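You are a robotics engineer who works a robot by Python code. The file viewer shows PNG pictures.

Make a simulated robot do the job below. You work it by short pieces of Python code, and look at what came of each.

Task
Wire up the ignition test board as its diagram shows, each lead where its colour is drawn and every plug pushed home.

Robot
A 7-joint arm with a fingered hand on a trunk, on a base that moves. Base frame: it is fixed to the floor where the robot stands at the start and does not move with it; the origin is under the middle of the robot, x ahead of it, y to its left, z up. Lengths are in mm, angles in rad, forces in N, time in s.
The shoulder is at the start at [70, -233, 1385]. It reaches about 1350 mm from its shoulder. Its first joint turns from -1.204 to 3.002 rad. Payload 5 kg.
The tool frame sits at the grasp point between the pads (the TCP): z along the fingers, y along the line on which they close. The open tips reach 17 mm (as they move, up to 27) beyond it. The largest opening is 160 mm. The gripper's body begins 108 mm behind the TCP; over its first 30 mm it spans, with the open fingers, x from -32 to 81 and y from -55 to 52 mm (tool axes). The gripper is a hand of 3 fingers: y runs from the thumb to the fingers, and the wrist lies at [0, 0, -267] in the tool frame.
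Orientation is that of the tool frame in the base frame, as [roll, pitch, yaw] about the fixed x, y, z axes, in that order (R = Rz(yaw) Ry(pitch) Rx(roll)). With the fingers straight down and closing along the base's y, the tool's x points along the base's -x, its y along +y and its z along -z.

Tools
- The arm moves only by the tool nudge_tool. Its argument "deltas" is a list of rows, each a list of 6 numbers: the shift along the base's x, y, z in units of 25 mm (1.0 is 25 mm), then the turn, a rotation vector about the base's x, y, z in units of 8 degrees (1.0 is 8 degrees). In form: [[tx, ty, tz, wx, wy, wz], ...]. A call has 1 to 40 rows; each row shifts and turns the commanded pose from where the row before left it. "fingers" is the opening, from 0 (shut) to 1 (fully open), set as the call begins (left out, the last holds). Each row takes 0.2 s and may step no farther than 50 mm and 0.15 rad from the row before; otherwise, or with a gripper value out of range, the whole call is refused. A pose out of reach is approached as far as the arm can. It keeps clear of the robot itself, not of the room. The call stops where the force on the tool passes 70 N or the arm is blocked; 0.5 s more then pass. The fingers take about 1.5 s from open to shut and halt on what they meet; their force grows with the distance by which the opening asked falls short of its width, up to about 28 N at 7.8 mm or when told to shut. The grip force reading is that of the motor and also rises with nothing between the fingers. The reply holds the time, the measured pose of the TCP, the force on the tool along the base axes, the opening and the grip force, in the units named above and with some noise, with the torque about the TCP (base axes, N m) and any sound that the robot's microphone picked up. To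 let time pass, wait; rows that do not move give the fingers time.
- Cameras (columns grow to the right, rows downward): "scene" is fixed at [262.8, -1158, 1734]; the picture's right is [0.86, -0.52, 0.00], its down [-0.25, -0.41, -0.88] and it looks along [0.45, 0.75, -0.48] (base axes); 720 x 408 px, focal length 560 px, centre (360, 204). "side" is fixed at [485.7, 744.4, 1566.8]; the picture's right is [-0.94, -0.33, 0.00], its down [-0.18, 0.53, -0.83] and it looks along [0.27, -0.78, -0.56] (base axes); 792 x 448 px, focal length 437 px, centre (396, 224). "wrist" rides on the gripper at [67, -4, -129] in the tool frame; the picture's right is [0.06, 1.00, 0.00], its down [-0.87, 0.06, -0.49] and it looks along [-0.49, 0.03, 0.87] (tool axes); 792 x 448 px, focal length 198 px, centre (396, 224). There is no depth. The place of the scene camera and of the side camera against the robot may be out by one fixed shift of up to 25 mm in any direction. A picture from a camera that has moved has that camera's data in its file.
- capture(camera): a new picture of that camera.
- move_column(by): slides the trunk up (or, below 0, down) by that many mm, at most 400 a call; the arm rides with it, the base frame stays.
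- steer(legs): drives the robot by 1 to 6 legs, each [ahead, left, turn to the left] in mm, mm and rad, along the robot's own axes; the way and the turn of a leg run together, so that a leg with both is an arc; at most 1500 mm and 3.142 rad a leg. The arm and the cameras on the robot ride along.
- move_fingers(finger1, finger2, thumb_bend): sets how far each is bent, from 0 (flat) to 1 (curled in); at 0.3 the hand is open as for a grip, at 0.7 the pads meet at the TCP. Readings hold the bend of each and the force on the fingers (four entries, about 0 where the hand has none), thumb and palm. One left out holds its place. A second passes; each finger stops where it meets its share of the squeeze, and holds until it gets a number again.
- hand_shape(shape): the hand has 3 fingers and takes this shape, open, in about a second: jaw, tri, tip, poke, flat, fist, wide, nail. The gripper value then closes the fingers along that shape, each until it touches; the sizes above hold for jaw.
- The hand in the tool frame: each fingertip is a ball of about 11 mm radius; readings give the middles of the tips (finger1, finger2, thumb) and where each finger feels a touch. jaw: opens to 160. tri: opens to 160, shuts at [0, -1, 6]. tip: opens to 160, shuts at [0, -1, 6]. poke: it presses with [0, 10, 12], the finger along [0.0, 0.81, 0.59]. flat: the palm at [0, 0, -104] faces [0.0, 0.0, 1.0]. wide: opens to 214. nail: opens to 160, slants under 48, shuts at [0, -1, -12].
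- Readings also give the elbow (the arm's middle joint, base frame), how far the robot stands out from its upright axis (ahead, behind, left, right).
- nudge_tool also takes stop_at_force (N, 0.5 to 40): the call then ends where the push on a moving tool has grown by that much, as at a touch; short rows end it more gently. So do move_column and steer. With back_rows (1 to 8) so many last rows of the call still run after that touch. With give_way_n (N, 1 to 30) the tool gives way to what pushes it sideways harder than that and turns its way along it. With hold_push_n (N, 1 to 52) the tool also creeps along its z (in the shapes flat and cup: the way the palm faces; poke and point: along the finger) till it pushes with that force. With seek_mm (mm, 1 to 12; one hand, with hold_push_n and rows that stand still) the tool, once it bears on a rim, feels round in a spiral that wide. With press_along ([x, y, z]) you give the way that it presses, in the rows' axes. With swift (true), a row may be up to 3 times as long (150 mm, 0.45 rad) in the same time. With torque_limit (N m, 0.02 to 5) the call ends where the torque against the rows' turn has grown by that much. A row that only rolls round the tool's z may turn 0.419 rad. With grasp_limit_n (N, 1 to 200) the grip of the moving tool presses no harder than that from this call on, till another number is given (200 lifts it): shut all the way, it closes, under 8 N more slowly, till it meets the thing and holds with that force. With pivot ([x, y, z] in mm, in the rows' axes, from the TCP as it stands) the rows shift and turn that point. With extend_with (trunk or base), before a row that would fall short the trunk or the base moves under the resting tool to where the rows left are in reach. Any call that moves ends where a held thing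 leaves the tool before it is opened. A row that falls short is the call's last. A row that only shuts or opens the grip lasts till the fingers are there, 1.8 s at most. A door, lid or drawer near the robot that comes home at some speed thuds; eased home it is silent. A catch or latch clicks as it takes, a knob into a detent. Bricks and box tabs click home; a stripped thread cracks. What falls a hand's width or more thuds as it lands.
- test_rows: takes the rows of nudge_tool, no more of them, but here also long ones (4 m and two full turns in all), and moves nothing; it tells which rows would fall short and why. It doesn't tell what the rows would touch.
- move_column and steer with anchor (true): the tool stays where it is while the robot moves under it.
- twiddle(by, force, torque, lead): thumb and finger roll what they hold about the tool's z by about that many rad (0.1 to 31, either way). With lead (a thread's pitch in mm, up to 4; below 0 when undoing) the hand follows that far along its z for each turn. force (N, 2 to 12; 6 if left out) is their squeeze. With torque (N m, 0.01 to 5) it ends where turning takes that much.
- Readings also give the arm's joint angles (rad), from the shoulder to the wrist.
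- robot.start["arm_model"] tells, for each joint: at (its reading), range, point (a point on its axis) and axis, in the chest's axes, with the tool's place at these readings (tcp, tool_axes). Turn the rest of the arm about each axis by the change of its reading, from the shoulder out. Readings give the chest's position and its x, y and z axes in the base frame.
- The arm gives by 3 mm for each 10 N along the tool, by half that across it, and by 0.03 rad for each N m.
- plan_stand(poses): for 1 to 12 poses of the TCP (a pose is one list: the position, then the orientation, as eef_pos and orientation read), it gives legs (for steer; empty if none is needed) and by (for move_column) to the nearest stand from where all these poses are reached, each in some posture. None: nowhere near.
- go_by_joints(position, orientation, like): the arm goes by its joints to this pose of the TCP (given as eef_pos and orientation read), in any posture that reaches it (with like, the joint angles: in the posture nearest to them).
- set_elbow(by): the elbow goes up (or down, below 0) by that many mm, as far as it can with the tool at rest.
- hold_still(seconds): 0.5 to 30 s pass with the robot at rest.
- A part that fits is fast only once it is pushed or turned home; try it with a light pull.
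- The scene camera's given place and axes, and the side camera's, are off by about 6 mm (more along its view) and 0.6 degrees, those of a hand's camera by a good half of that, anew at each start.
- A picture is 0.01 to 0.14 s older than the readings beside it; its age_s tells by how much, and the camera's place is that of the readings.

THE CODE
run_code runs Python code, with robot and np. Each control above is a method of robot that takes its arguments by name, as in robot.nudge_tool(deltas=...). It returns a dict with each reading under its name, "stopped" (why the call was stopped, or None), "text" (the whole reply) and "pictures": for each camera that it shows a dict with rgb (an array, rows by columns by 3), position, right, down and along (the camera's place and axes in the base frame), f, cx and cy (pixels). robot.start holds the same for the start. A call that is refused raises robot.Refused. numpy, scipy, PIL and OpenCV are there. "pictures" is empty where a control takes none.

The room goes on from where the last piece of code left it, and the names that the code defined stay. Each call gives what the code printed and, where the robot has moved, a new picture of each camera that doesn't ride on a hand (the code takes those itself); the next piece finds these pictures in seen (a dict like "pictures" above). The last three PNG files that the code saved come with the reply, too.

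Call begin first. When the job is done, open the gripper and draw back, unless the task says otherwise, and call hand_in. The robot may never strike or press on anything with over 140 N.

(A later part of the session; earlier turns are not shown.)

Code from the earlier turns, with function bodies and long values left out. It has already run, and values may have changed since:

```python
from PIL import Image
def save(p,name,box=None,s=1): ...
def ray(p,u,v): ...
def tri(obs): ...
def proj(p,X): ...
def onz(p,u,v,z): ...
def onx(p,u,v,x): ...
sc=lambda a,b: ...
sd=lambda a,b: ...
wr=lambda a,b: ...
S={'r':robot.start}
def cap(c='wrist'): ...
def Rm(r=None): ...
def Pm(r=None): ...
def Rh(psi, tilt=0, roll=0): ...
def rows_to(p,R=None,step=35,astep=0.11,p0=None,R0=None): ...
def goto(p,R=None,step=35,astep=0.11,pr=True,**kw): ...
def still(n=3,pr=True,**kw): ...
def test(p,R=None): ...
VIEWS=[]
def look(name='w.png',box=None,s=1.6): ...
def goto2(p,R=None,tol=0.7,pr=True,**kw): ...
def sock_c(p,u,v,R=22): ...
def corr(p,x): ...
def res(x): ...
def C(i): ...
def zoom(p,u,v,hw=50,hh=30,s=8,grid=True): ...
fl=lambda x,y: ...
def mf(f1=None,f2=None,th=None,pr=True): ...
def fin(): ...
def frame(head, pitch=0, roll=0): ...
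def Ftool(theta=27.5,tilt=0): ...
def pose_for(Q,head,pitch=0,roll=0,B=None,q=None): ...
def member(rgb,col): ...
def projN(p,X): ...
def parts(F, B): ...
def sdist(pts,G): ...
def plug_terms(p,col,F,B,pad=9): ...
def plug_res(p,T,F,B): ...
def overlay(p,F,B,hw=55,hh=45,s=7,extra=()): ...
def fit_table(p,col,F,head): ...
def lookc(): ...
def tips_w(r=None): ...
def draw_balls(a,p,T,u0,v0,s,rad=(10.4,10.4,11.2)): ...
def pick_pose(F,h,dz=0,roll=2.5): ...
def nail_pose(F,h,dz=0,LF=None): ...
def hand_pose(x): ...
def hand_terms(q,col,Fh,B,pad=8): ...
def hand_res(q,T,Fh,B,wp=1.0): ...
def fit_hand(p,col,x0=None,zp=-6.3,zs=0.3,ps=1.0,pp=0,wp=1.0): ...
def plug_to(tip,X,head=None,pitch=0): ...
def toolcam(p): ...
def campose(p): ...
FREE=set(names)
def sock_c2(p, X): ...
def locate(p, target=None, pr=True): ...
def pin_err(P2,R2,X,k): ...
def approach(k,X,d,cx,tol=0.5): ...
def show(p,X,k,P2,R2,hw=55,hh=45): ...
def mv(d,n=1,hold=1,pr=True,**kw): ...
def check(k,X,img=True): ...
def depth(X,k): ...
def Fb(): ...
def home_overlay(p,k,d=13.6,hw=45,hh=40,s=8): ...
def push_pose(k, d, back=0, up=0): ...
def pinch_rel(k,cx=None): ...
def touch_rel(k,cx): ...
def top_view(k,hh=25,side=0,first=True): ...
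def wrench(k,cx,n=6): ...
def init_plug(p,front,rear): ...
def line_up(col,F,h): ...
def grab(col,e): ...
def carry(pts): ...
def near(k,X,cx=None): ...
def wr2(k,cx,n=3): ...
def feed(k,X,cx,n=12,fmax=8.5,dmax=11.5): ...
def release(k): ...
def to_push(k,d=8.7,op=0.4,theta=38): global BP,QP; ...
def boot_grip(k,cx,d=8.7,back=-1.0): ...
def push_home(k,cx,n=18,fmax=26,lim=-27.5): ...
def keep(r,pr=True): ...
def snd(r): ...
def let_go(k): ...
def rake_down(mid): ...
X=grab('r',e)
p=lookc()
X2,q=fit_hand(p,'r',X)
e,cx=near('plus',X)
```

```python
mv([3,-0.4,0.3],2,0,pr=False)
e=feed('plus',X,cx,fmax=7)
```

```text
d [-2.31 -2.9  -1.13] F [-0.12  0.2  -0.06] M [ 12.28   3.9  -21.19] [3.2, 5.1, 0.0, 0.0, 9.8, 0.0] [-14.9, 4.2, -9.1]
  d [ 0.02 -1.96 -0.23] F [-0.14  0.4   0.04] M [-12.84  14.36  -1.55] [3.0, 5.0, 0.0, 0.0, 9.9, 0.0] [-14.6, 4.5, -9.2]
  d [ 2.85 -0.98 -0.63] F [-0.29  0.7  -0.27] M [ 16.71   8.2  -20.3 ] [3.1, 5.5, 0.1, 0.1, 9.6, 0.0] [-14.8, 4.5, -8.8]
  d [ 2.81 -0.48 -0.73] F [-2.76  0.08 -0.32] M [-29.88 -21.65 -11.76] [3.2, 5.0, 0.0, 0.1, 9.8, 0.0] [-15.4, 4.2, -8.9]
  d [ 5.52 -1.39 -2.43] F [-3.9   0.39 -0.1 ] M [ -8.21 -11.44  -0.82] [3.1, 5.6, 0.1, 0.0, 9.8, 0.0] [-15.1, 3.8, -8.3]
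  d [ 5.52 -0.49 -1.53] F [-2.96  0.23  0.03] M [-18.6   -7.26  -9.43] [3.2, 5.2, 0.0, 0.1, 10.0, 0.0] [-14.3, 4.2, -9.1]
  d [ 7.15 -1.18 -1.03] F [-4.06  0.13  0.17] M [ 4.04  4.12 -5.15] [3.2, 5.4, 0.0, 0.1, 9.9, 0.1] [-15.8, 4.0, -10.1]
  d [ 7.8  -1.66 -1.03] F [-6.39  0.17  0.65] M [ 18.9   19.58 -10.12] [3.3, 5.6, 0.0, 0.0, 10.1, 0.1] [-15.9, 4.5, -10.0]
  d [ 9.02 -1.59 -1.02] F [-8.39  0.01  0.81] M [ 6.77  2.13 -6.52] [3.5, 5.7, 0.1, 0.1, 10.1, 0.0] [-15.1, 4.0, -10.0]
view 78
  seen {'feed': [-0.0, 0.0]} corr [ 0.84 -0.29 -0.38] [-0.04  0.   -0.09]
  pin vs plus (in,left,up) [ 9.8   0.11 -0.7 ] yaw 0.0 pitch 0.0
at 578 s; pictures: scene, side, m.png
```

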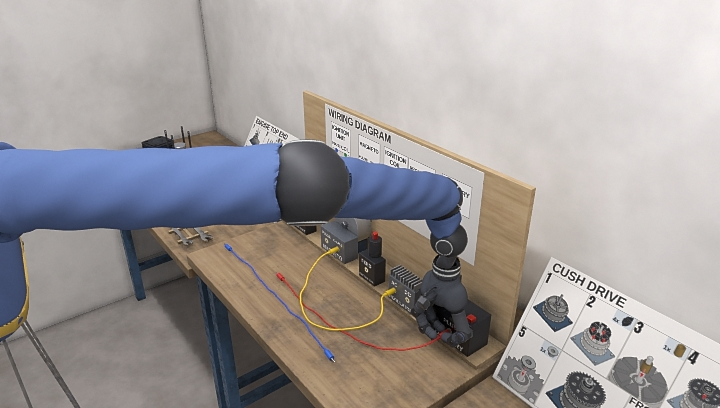

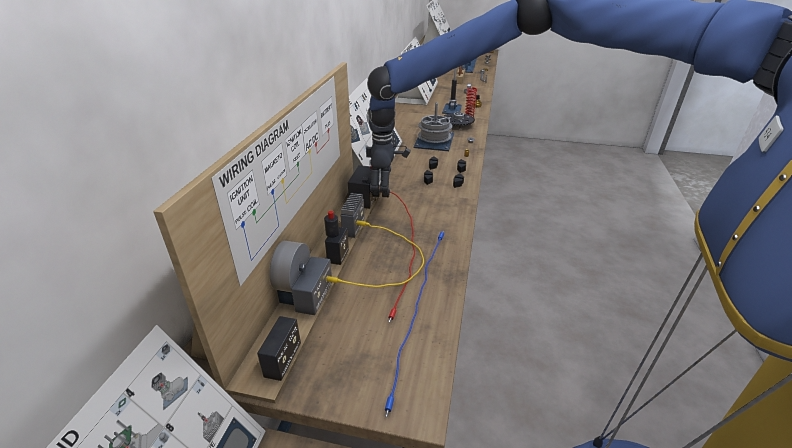

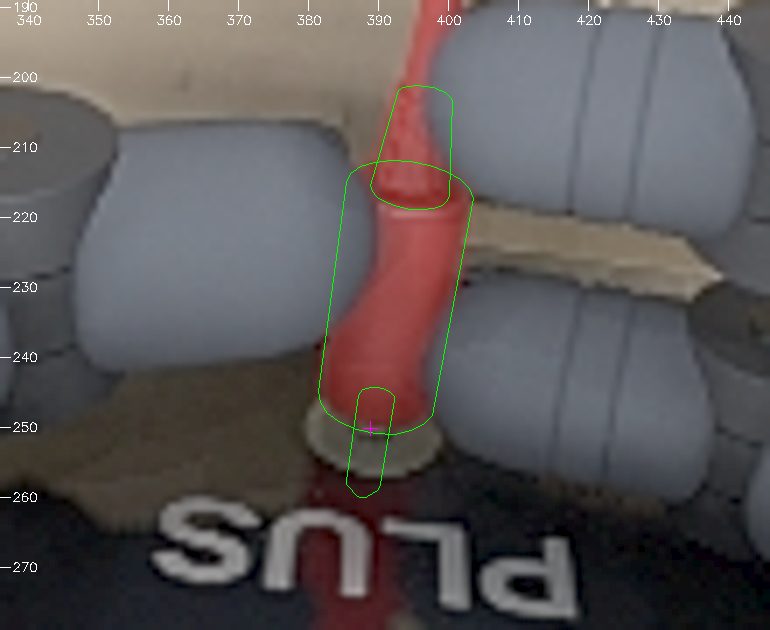

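```python
FREE.discard('plus')
a=release('plus')
cx=to_push('plus')
cx=boot_grip('plus',cx,back=0.5)
```

```text
t 579.0 pos [934.6, -400.9, 862.8] ori [3.14, 0.001, -2.95] F [2.0, 0.7, 1.3] w 3.0 gf 5.2 stop None
[0.12 0.47 0.87]
t 580.8 pos [934.0, -400.8, 862.9] ori [3.14, 0.0, -2.95] F [-0.2, 0.7, 0.5] w 31.4 gf 0.0 stop None
[0.46 0.16 0.19]
t 581.8 pos [927.0, -401.8, 861.2] ori [3.14, 0.0, -2.95] F [0.5, -0.2, 0.0] w 31.4 gf 0.1 stop None
  bend [0.67, 0.67, 0.52] tips [[15.2, 26.3, -11.4], [-15.1, 26.3, -11.7], [-0.9, -27.6, -13.4]] ff [0.0, 0.0, 0.0, 0.0, 0.0, 0.1] gf 0.1 F [0.31, 0.0, 0.1] {}
view 79
t 583.0 pos [915.3, -403.0, 908.7] ori [3.14, 0.001, -2.95] F [0.0, -0.4, -0.3] w 31.4 gf 0.0 stop None
t 591.6 pos [912.5, -408.2, 913.9] ori [-2.588, 0.593, -2.19] F [-0.7, 0.0, -1.1] w 63.7 gf 0.0 stop None
view 80
  seen {} corr [0. 0. 0.] [0. 0. 0.]
[[-75.23  18.43  14.23]
 [-58.27  36.5   31.85]
 [-29.42 -40.47  60.52]]
t 595.3 pos [915.1, -408.7, 870.4] ori [-2.583, 0.595, -2.188] F [0.2, 0.2, 0.7] w 63.7 gf 0.1 stop None
view 81
  seen {'DC': [0.0, 0.0]} corr [-0.63  0.65  0.7 ] [ 0.04 -0.01  0.04]
pinch [-40.73  -0.32   2.24]
  bend [0.54, 0.54, 0.54] tips [[15.2, 42.4, 5.3], [-15.2, 41.6, 4.9], [0.1, -44.1, 5.1]] ff [0.0, 0.0, 0.0, 0.1, 0.0, 0.0] gf 0.0 F [-0.16, 0.47, -0.25] {}
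pinch [-39.5   -0.04  -0.06]
[-0.07  0.04  0.1 ] [0.1, 2.3, 0.0, 0.1, 3.3, 0.0] [None, [-37.8, 2.9, 0.2], [-40.6, -4.1, -0.1]]
[1.32 0.22 0.1 ] [0.0, 5.5, 0.0, 0.1, 7.1, 0.1] [None, [-37.6, 4.3, 0.2], [-42.0, -5.4, -0.8]]
  bend [0.74, 0.71, 0.71] tips [[14.3, -0.1, 4.1], [-15.0, 8.7, 5.7], [0.1, -10.1, 4.2]] ff [0.0, 5.5, 0.0, 0.1, 7.1, 0.1] gf 9.6 F [1.29, 0.37, 0.1] {'touch': [None, [-11.4, 2.1, 7.0], [-2.4, -3.2, 4.6]]}
view 82
at 602 s; pictures: scene, side, w.png, m.png
```

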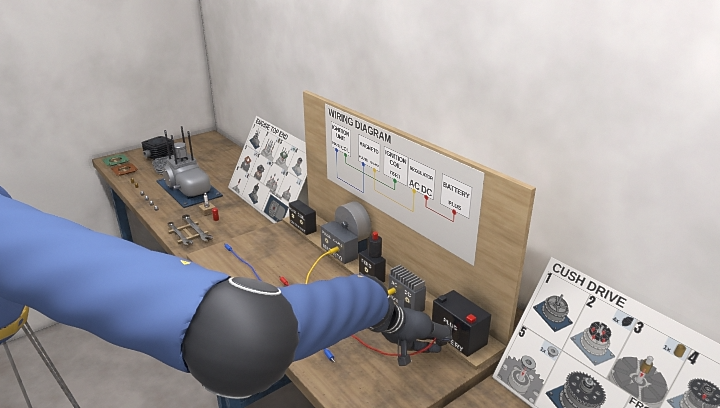

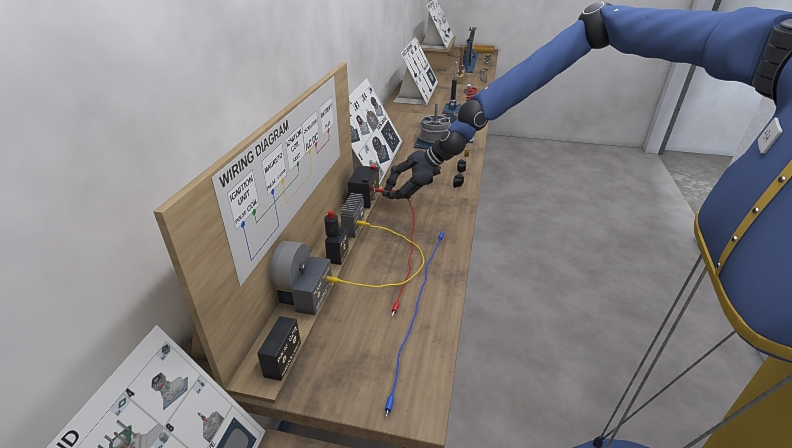

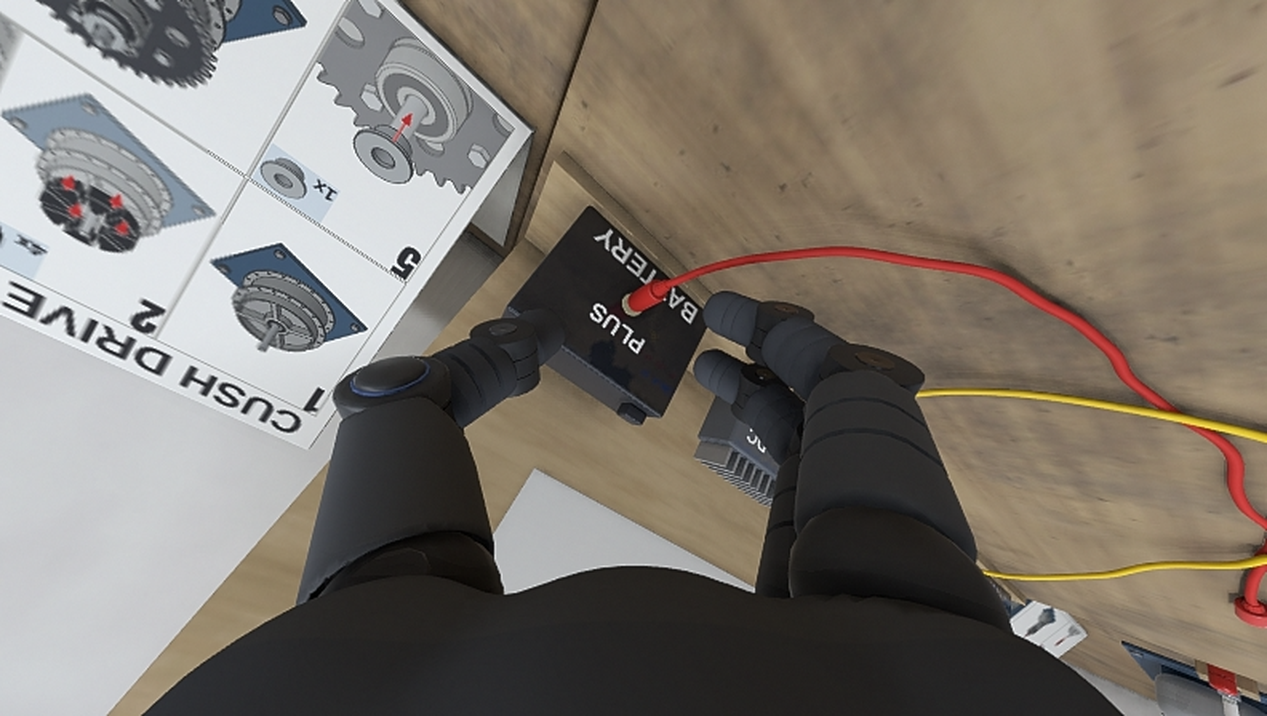

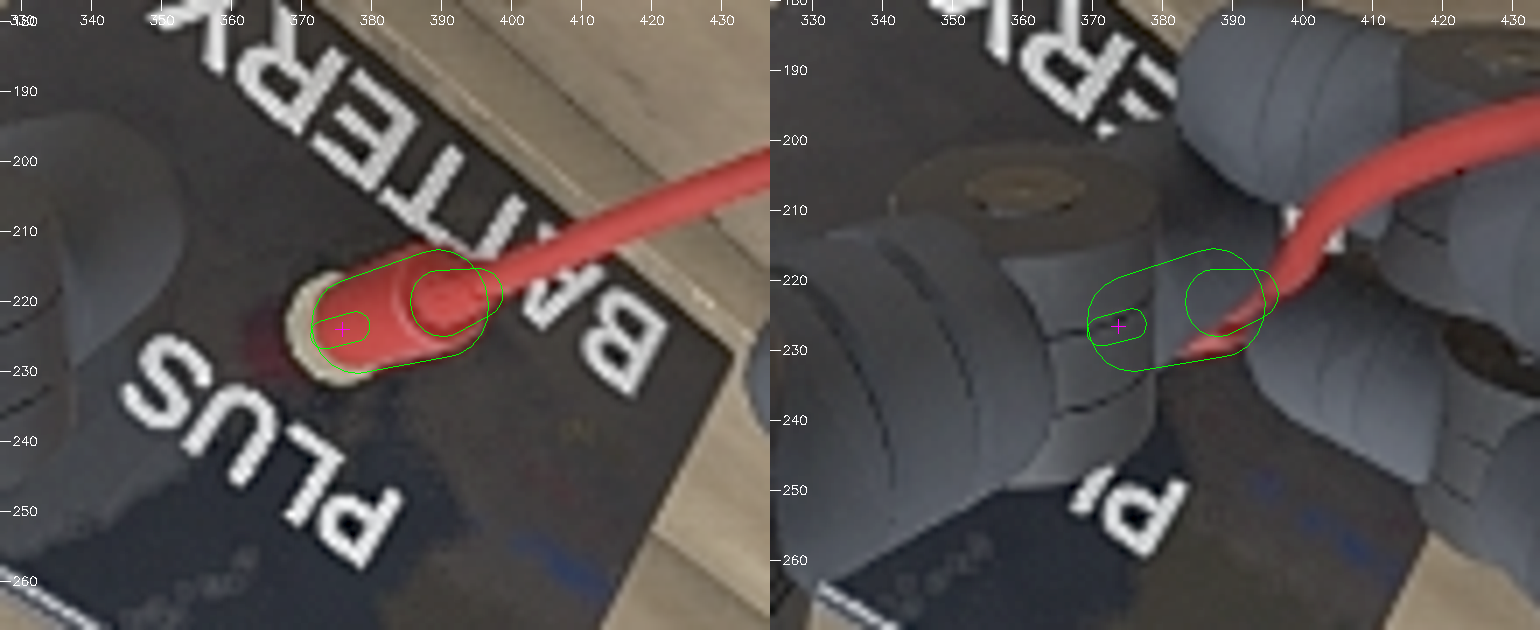

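```python
still(3,False,fingers=0,grasp_limit_n=200)
push_home('plus',cx,n=20,fmax=21)
```

```text
pinch [-39.43  -0.24  -0.05] F [1.99 0.31 0.39] M [ -6.81 -16.08] 6.0 8.0 12.7 [[-37.5, 3.0, -0.2], [-41.2, -4.7, -1.4]]
  pinch [-38.99   0.11   0.13] F [-0.83  0.06  0.04] M [-8.48  3.93] 6.4 8.7 11.7 [[-37.4, 3.9, -0.4], [-40.6, -4.9, -0.9]]
  pinch [-38.87  -0.62   1.26] F [-3.08  0.22  0.21] M [-1.75 39.89] 15.1 20.4 28.3 [[-37.3, 3.8, 1.3], [-42.7, -5.8, -1.1]]
  pinch [-37.58   0.15   2.06] F [-6.47  0.72 -0.02] M [-13.06   5.41] 16.8 21.9 27.7 [[-36.4, 5.3, 1.9], [-42.3, -4.7, 0.1]]
  pinch [-37.68   1.08   0.63] F [-8.75  0.63  0.89] M [12.08 68.08] 17.9 22.6 28.0 [[-36.1, 6.8, 1.0], [-41.4, -3.8, -0.6]]
  pinch [-38.02   0.72   0.63] F [-11.19   1.2    0.67] M [-4.84 64.8 ] 18.7 23.2 28.1 [[-36.2, 6.5, 0.8], [-41.6, -4.9, -1.2]]
  pinch [-36.66  -0.43   0.33] F [-12.51   1.68   0.98] M [ 7.73 15.24] 19.7 23.1 27.7 [[-34.6, 4.2, 1.1], [-40.7, -5.4, -1.2]]
  ** t 613.5 heard: snap
  pinch [-33.15   0.14   1.8 ] F [-9.37  1.77  0.14] M [-12.51   7.79] 18.6 22.6 28.7 [[-31.4, 5.7, 1.9], [-36.9, -5.5, -0.5]]
  pinch [-31.8   -0.42   0.1 ] F [-11.73   1.49   0.78] M [17.17 55.44] 19.7 23.5 28.0 [[-30.1, 5.7, 0.8], [-36.3, -4.9, -1.6]]
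  pinch [-31.71  -0.53  -0.  ] F [-13.16   1.38   1.21] M [42.07 61.76] 20.2 23.6 28.2 [[-29.2, 4.3, 0.1], [-36.0, -5.5, -1.4]]
  pinch [-31.69  -0.09   0.48] F [-16.31   1.62   0.73] M [ 4.44 53.88] 21.1 24.0 27.9 [[-30.4, 5.9, 1.0], [-35.9, -5.4, -0.8]]
  pinch [-31.4   -0.34   0.27] F [-18.64   2.06   1.75] M [71.04 92.18] 22.4 24.4 27.8 [[-28.4, 6.9, -0.2], [-35.6, -5.0, -1.2]]
  pinch [-31.78  -1.69   0.69] F [-22.06   2.91   1.3 ] M [29.63 51.1 ] 24.6 23.8 27.7 [[-28.9, 5.6, 0.6], [-36.4, -6.2, -1.5]]
at 622 s; pictures: scene, side
```

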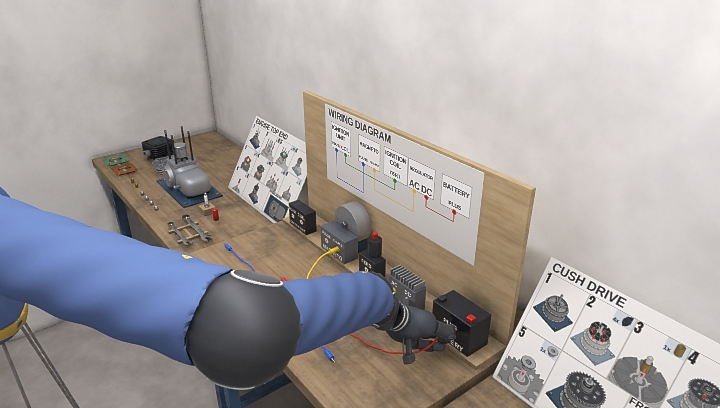

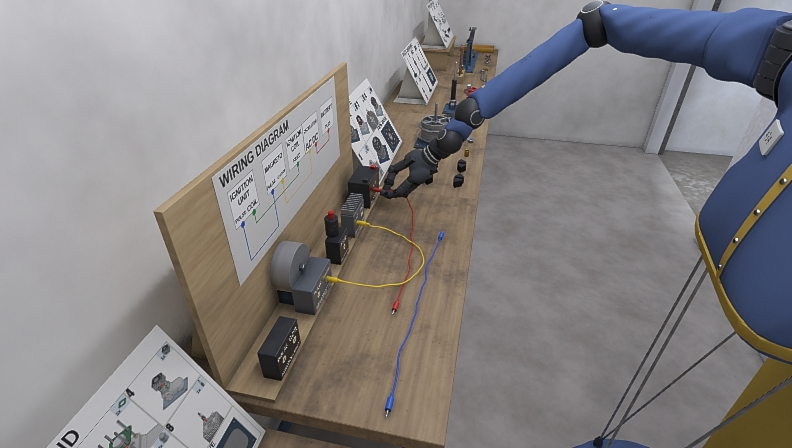

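```python
def let_go(k):
    f=Fb(); mv([max(-8,f[0]/3.0),np.clip(f[1]*0.5,-2,2),0],3,2); print(Fb())
    r=still(4,False,fingers=0.15); print(Fb())
    mv([-9,0,0],2,0,pr=False)
    r=still(4,False,fingers=0.45); print(Fb()); fin()
    p=lookc(); a=home_overlay(p,k,13.6,90,70,4)
    r=mv([-8,6,22],4,0,stop_at_force=4); p=lookc(); b=home_overlay(p,k,13.6,90,70,4)
    r=mv([-25,0,35],5,1,stop_at_force=4)
    p=lookc(); save(p,'w.png',None,1.6)
    Image.fromarray(np.hstack([a,b])).save('m.png')
let_go('plus')
```

```text
t 622.6 pos [924.2, -408.3, 869.3] ori [-2.59, 0.596, -2.19] F [-5.4, 1.3, 0.8] w 0.0 gf 27.6 stop None
[-5.85  0.89  0.41]
[-0.16  0.59 -0.23]
[ 0.21 -0.07 -0.07]
  bend [0.52, 0.52, 0.52] tips [[15.2, 47.1, 5.5], [-14.9, 46.0, 6.3], [-0.1, -48.2, 5.6]] ff [0.0, 0.1, 0.0, 0.0, 0.1, 0.0] gf 0.0 F [0.22, -0.04, -0.07] {}
view 83
t 628.6 pos [907.5, -402.9, 891.6] ori [-2.59, 0.595, -2.192] F [-0.3, -0.2, 0.7] w 71.5 gf 0.0 stop None
view 84
t 630.7 pos [882.7, -407.1, 925.6] ori [-2.591, 0.595, -2.192] F [0.3, 0.0, 0.6] w 71.5 gf 0.1 stop None
view 85
at 631 s; pictures: scene, side, w.png, m.png
```

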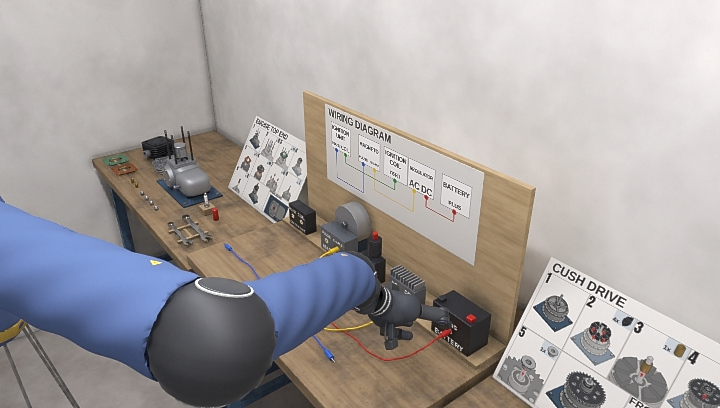

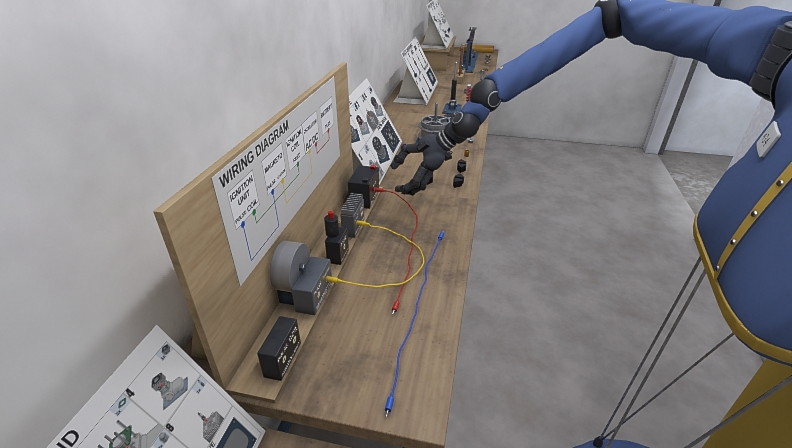

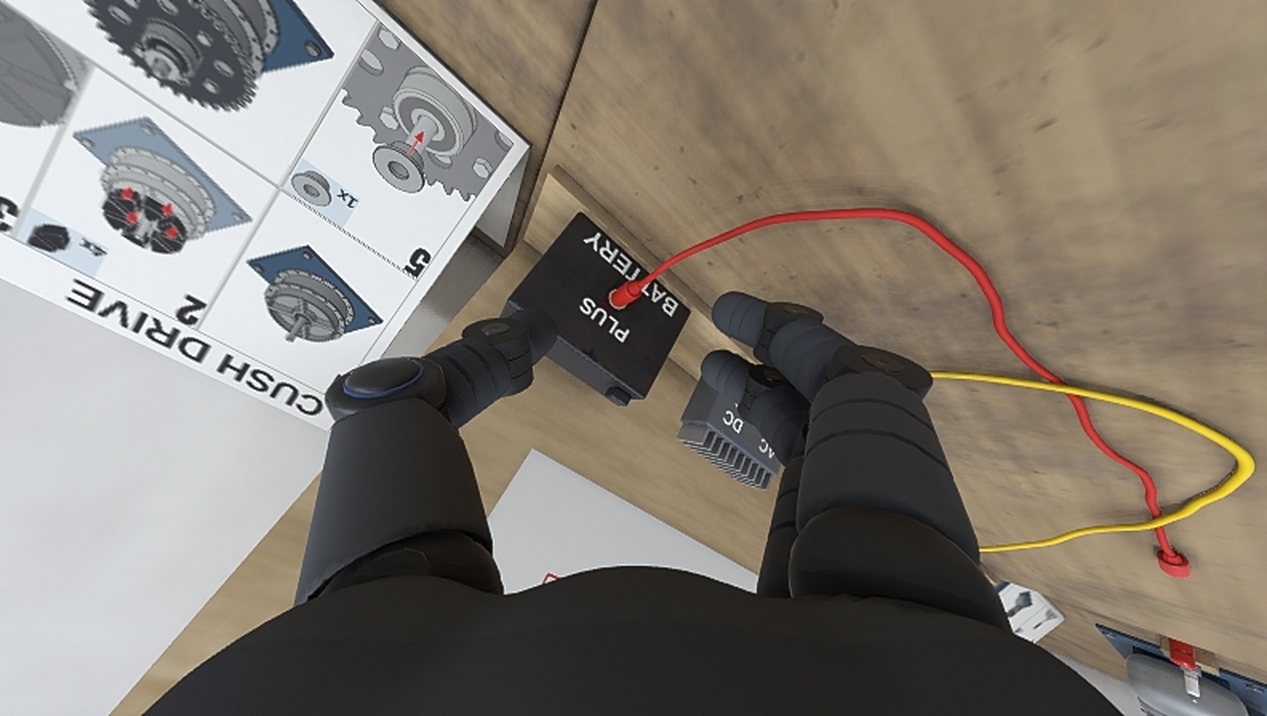

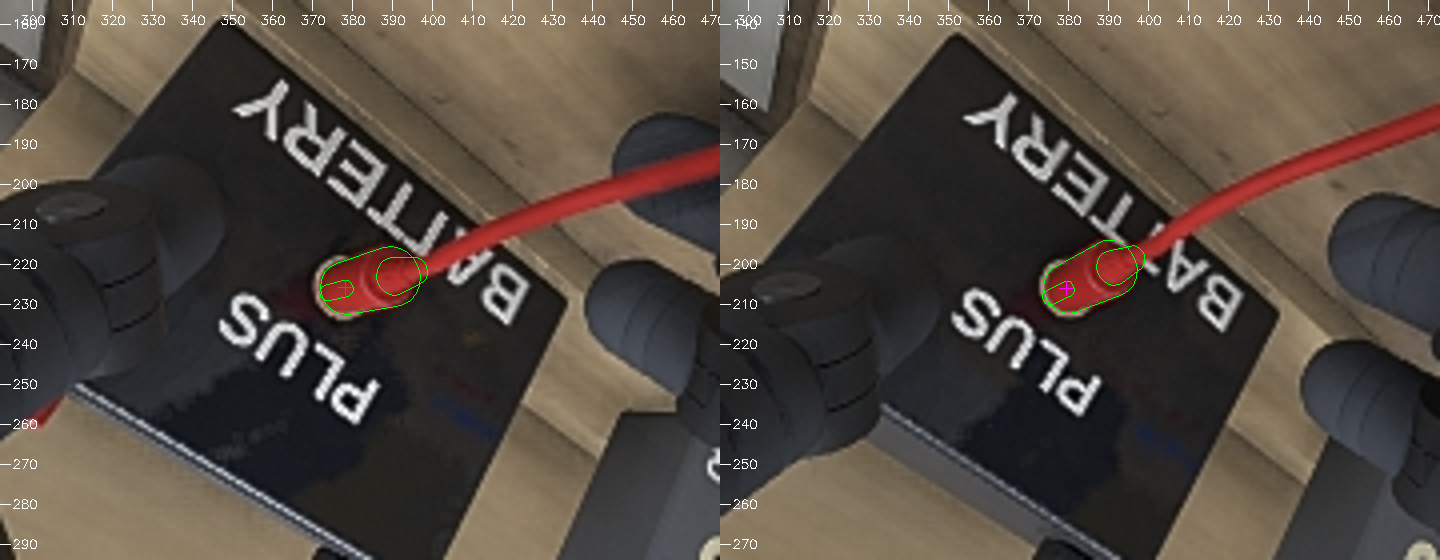

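```python
goto([800,-330,980],Rh(30,10),pr=False)
goto([745,-50,960],Rh(80),pr=False)
keep(robot.hand_shape(shape='nail')); still(4,False,fingers=0.17)
goto2([745,20,920],Rh(98)); still(2,False)
p=lookc(); save(p,'w.png',None,1.6); print(S['r']['elbow'],S['r']['joint angles'])
```

```text
t 636.3 pos [743.8, -47.3, 958.5] ori [3.137, 0.008, -1.745] F [0.7, -0.3, -0.4] w 159.6 gf 0.0 stop None
t 642.8 pos [744.4, 20.9, 918.6] ori [-3.138, -0.001, -1.435] F [0.0, 0.0, -0.1] w 28.6 gf 0.3 stop None
view 86
[618.2, -350.6, 1445.8] [1.719, 0.271, -2.007, 1.7, -1.162, 0.082, -0.293]
at 643 s; pictures: scene, side, w.png
```

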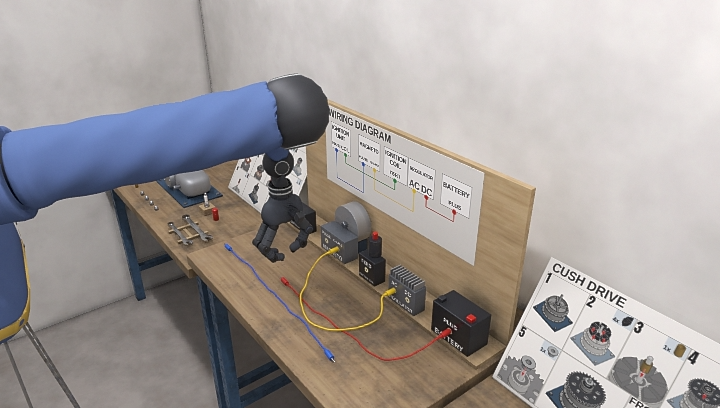

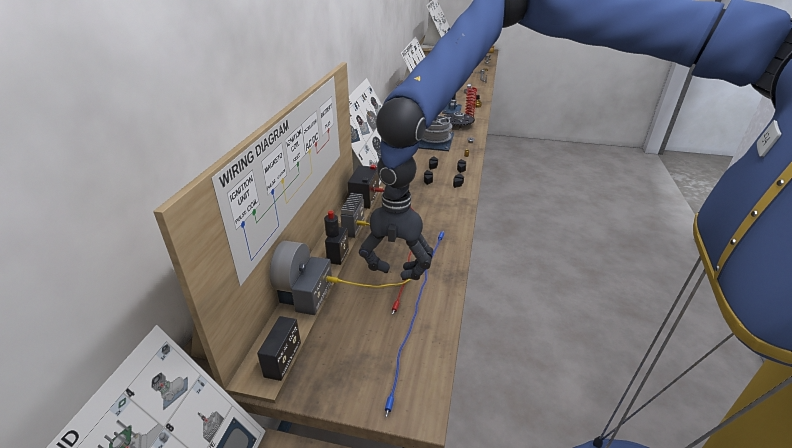

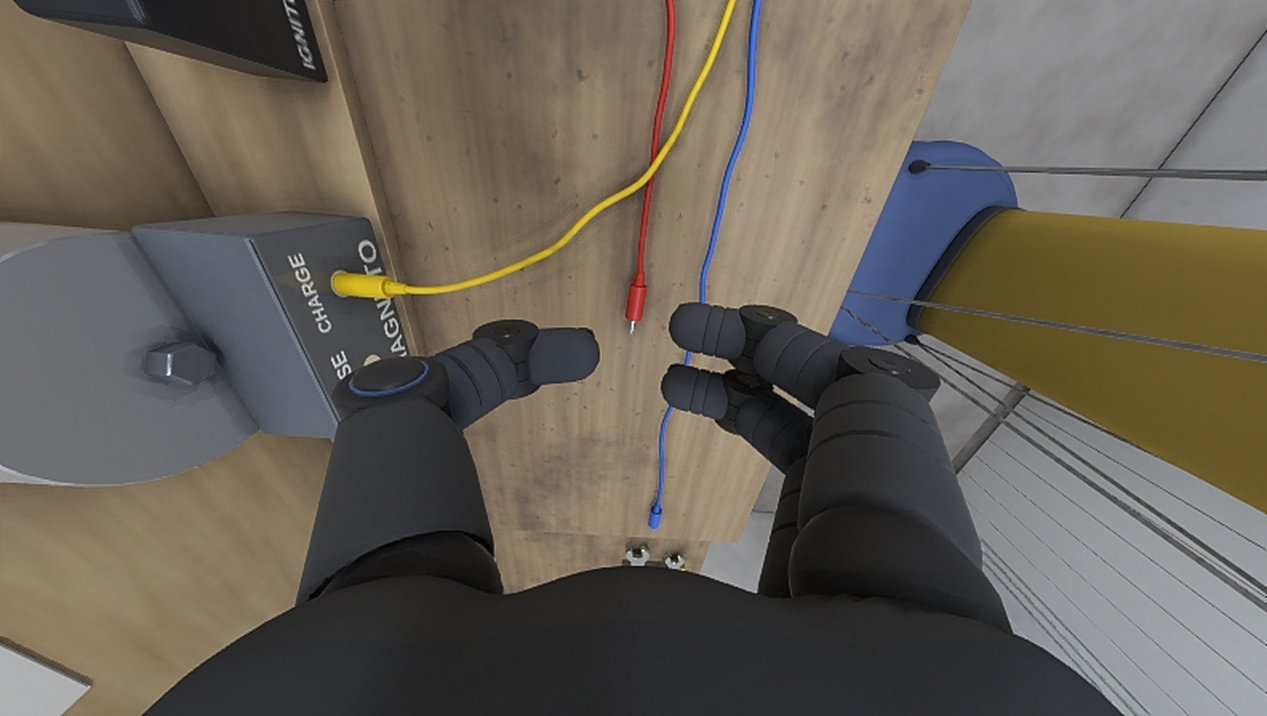

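```python
F,h=init_plug(p,(635,320),(639,285)); F,h=fit_table(p,'r',F,h)
F,h,e=line_up('r',F,h); save(VIEWS[-1],'w.png',None,1.6)
```

```text
fit r [738.97  45.05  93.49] cost 2.2
t 646.2 pos [740.8, 21.6, 848.8] ori [3.141, -0.004, -1.514] F [0.7, 0.0, 0.1] w 28.6 gf 0.1 stop None
view 87
fit r [739.89  44.97  92.99] cost 3.0
t 649.3 pos [739.4, 22.0, 827.4] ori [-3.136, -0.005, -1.522] F [-0.3, 1.1, 0.6] w 28.6 gf 0.1 stop None
view 88
fit r [740.12  45.2   93.45] cost 3.0
err tool [-0.09  0.28  0.25]
  bend [0.68, 0.68, 0.54] tips [[14.8, 23.9, -12.4], [-15.1, 23.6, -12.2], [0.0, -26.1, -13.0]] ff [0.0, 0.0, 0.0, 0.1, 0.0, 0.1] gf 0.1 F [0.15, -0.42, -0.18] {}
at 650 s; pictures: scene, side, m.png, w.png
```

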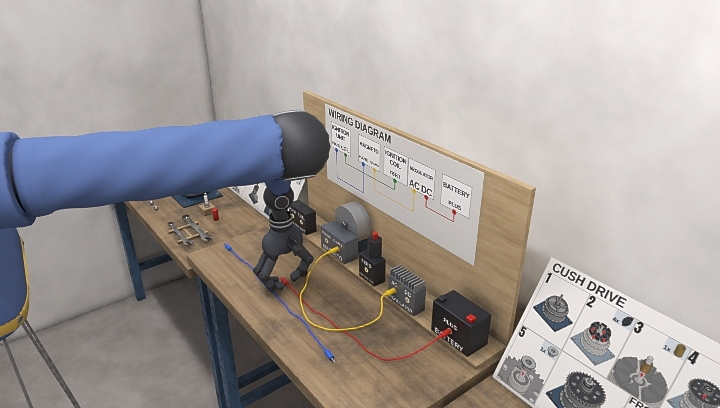

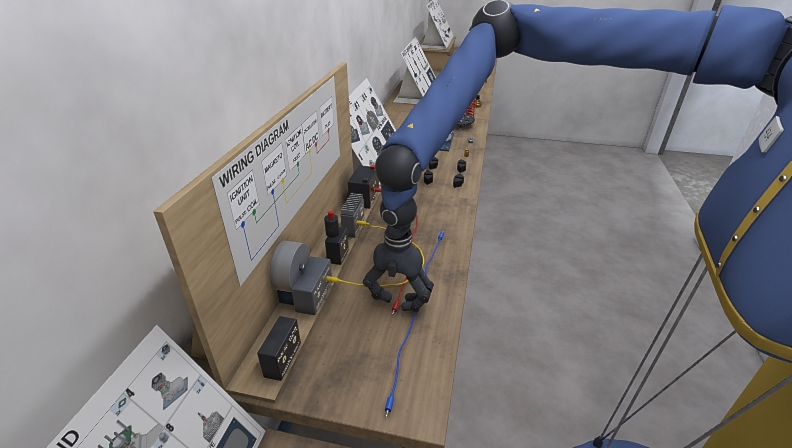

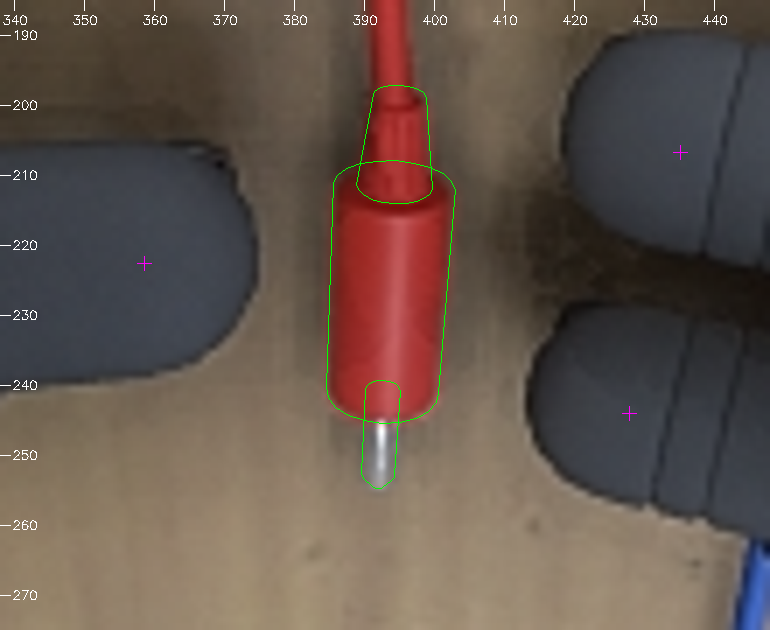

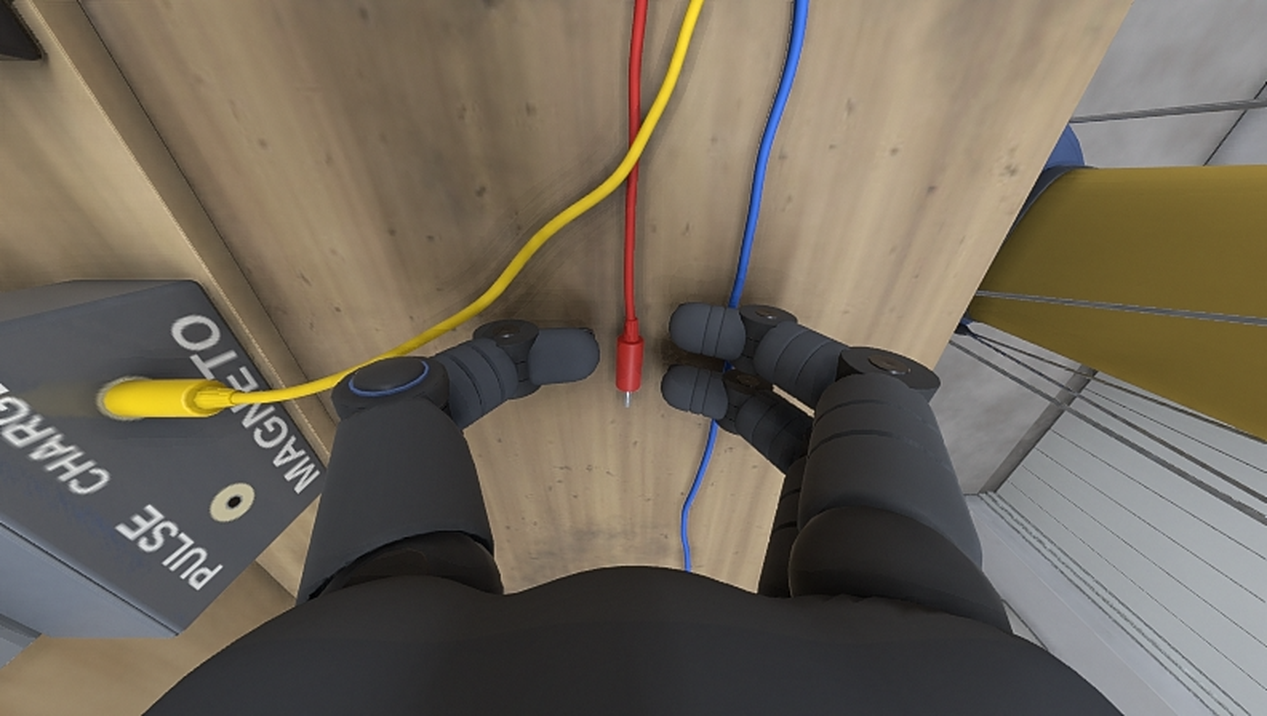

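```python
X=grab('r',e)
```

```text
t 652.8 pos [738.8, 21.6, 819.2] ori [-3.136, -0.005, -1.522] F [-0.7, 0.9, 0.7] w 28.5 gf 0.1 stop stopped in row 11: the force on the tool changed by as much as was asked; the commanded pose now lies on the row's line, as far along as the tool got
  bend [0.68, 0.69, 0.54] tips [[14.8, 23.9, -12.4], [-15.1, 23.6, -12.2], [0.0, -26.1, -13.0]] ff [0.0, 0.1, 0.1, 0.0, 0.0, 0.0] gf 0.1 F [-0.7, 0.9, 0.7] {}
t 653.8 pos [738.7, 21.5, 818.8] ori [-3.138, -0.005, -1.522] F [-0.4, 0.1, 4.1] w 28.6 gf 0.0 stop None
  bend [0.69, 0.69, 0.54] tips [[14.8, 23.9, -12.4], [-15.1, 23.6, -12.2], [0.0, -26.1, -13.0]] ff [1.7, 1.5, 0.0, 0.1, 0.1, 0.1] gf 0.0 F [-0.66, 0.39, 2.28] {'touch': [[13.4, 18.5, -1.5], [-18.6, 18.0, -2.6], None]}
view 89
t 655.5 pos [738.9, 21.6, 817.8] ori [-3.136, -0.005, -1.522] F [-0.2, 0.0, 3.7] w 5.3 gf 6.2 stop None
  bend [0.74, 0.73, 0.59] tips [[15.3, 10.2, -12.6], [-15.2, 13.7, -12.3], [0.4, -16.2, -13.0]] ff [2.7, 4.4, 0.0, 0.1, 4.9, 0.0] gf 6.2 F [-0.15, -0.02, 3.62] {'touch': [[12.9, 6.1, -5.9], [-15.4, 8.1, -5.6], [-1.0, -7.1, -10.3]]}
t 656.6 pos [739.2, 22.1, 834.2] ori [-3.136, -0.005, -1.522] F [-0.7, -0.8, -0.1] w 5.0 gf 5.7 stop None
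  bend [0.74, 0.73, 0.59] tips [[15.2, 10.8, -12.4], [-15.2, 13.7, -12.3], [0.3, -16.0, -13.8]] ff [1.5, 2.4, 0.0, 0.1, 4.4, 0.0] gf 5.7 F [0.17, 0.08, -0.27] {'touch': [[12.3, 2.2, -8.5], [-15.8, 4.2, -8.4], [-0.7, -6.3, -9.8]]}
t 657.7 pos [739.1, 21.7, 833.9] ori [-3.136, -0.005, -1.522] F [-1.0, -0.6, 0.2] w 3.8 gf 12.3 stop None
  bend [0.74, 0.74, 0.59] tips [[14.6, 9.7, -11.9], [-14.6, 12.2, -11.8], [-0.4, -15.2, -13.7]] ff [3.4, 5.6, 0.0, 0.0, 10.1, 0.1] gf 12.3 F [0.08, -0.12, -0.06] {'touch': [[11.9, 2.6, -8.8], [-14.2, 3.8, -8.2], [-1.5, -6.5, -11.1]]}
view 90
in hand [-23.24  -2.51  -6.37  -4.8    0.12] tip [-36.8   -3.65  -6.4 ] cost 10.9
at 658 s; pictures: scene, side, m.png
```

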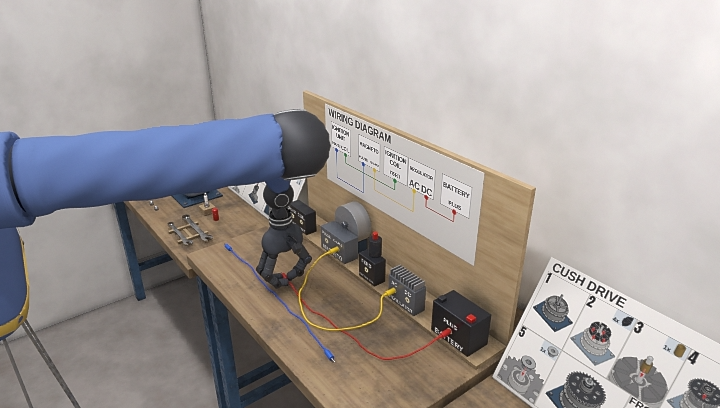

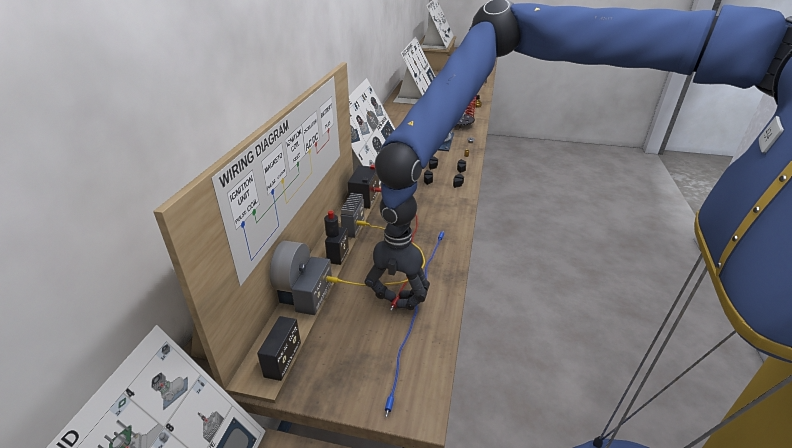

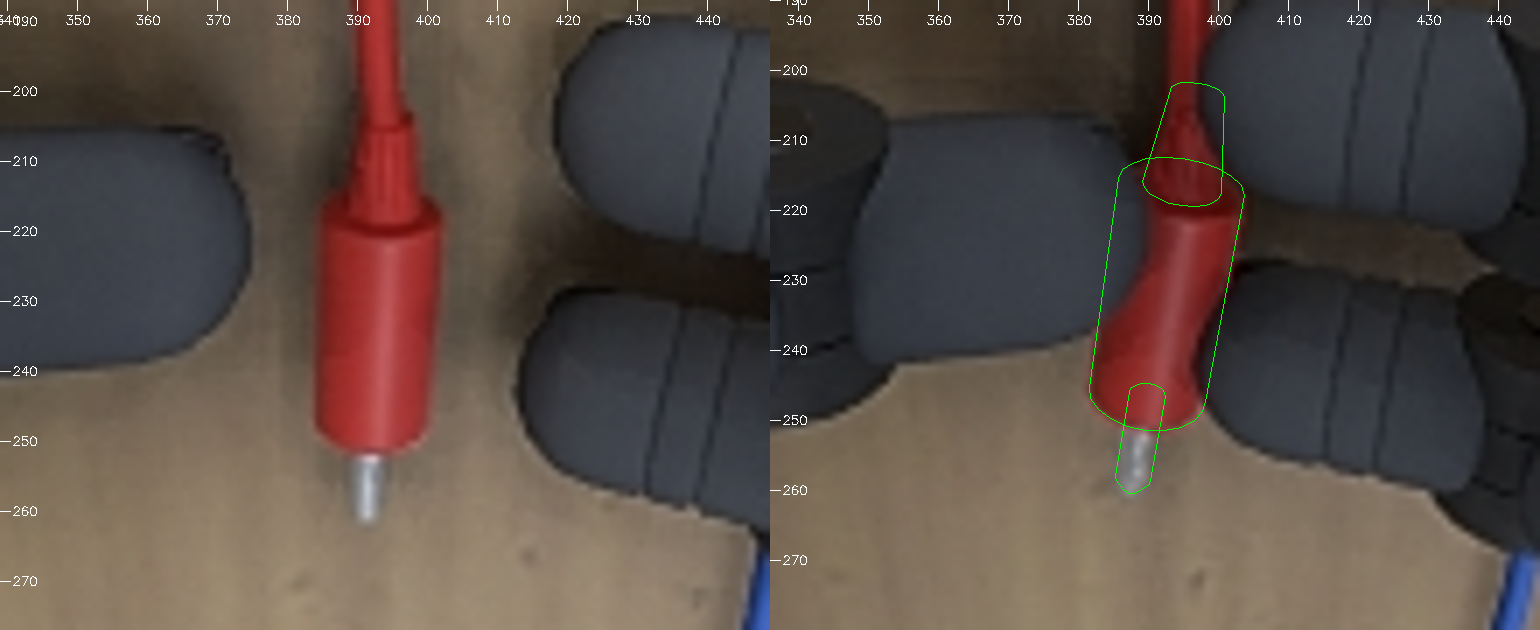

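```python
carry([([700,15,838],Rh(105)),([650,-10,842],Rh(115)),([615,-50,846],Rh(120))]); fin()
p=lookc(); save(p,'w.png',None,1.6)
```

```text
t 659.0 pos [699.2, 15.6, 837.3] ori [-3.14, 0.004, -1.307] F [-0.2, -0.6, 0.3] w 3.8 gf 12.0 stop None
t 660.3 pos [650.8, -11.7, 843.1] ori [3.139, 0.002, -1.133] F [-0.4, -0.4, 0.2] w 3.8 gf 11.9 stop None
t 661.4 pos [614.2, -49.1, 846.0] ori [-3.141, -0.004, -1.049] F [-0.6, -0.2, 0.1] w 3.7 gf 11.8 stop None
  bend [0.74, 0.74, 0.59] tips [[14.6, 9.7, -11.9], [-14.6, 12.2, -11.8], [-0.4, -15.2, -13.7]] ff [3.3, 5.4, 0.1, 0.0, 9.7, 0.1] gf 11.8 F [-0.6, -0.2, 0.1] {'touch': [[11.9, 3.1, -9.4], [-13.3, 4.1, -10.3], [-1.4, -6.2, -9.4]]}
view 91
at 661 s; pictures: scene, side, w.png
```

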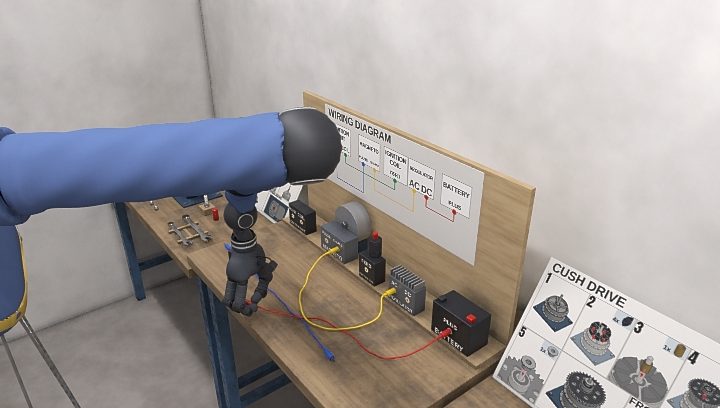

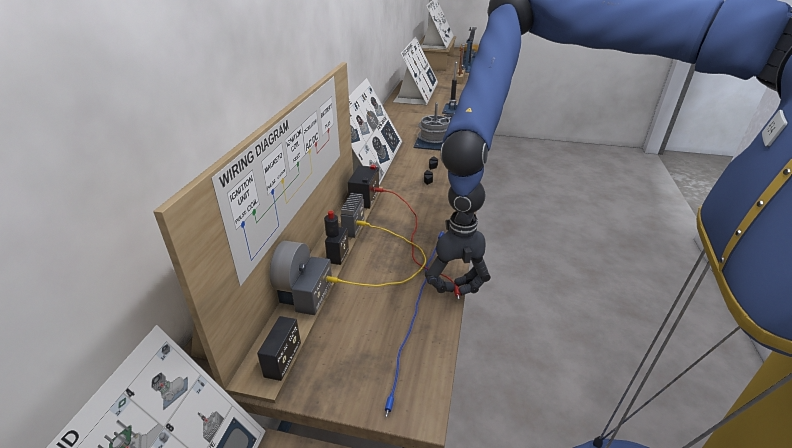

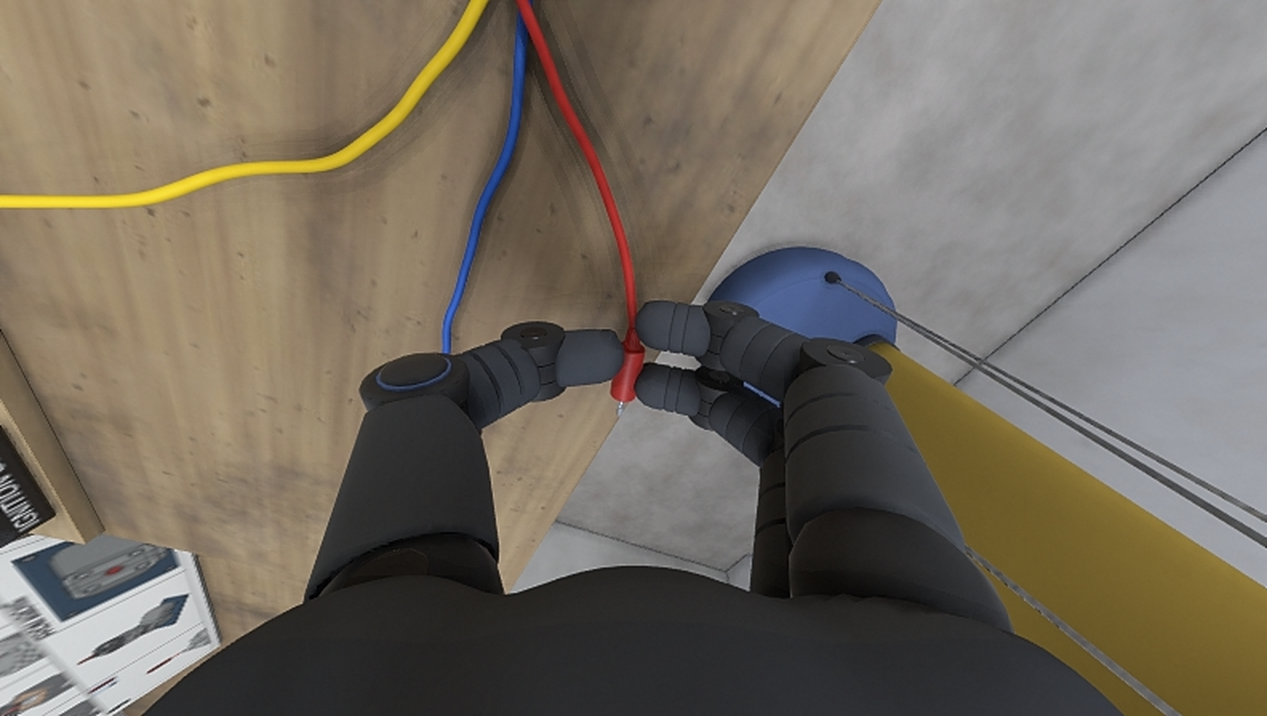

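```python
carry([([575,-100,852],Rh(128)),([555,-150,865],Rh(135))]); fin()
Image.fromarray(np.hstack([zoom(cap('side'),410,255,90,90,4),zoom(cap('scene'),340,320,90,90,4)])).save('m.png')
```

```text
t 662.8 pos [575.5, -99.6, 851.1] ori [-3.14, 0.001, -0.907] F [0.4, 0.0, -0.4] w 3.7 gf 12.2 stop None
t 664.1 pos [555.8, -151.2, 865.1] ori [3.14, 0.003, -0.785] F [-1.2, -1.0, 0.0] w 3.7 gf 12.1 stop None
  bend [0.74, 0.74, 0.59] tips [[14.6, 9.7, -11.9], [-14.6, 12.2, -11.8], [-0.4, -15.2, -13.7]] ff [3.3, 5.4, 0.0, 0.0, 9.7, 0.0] gf 12.1 F [-1.2, -1.0, 0.0] {'touch': [[11.3, 3.4, -8.1], [-14.2, 4.2, -10.3], [-0.9, -6.6, -9.7]]}
at 664 s; pictures: scene, side, m.png
```

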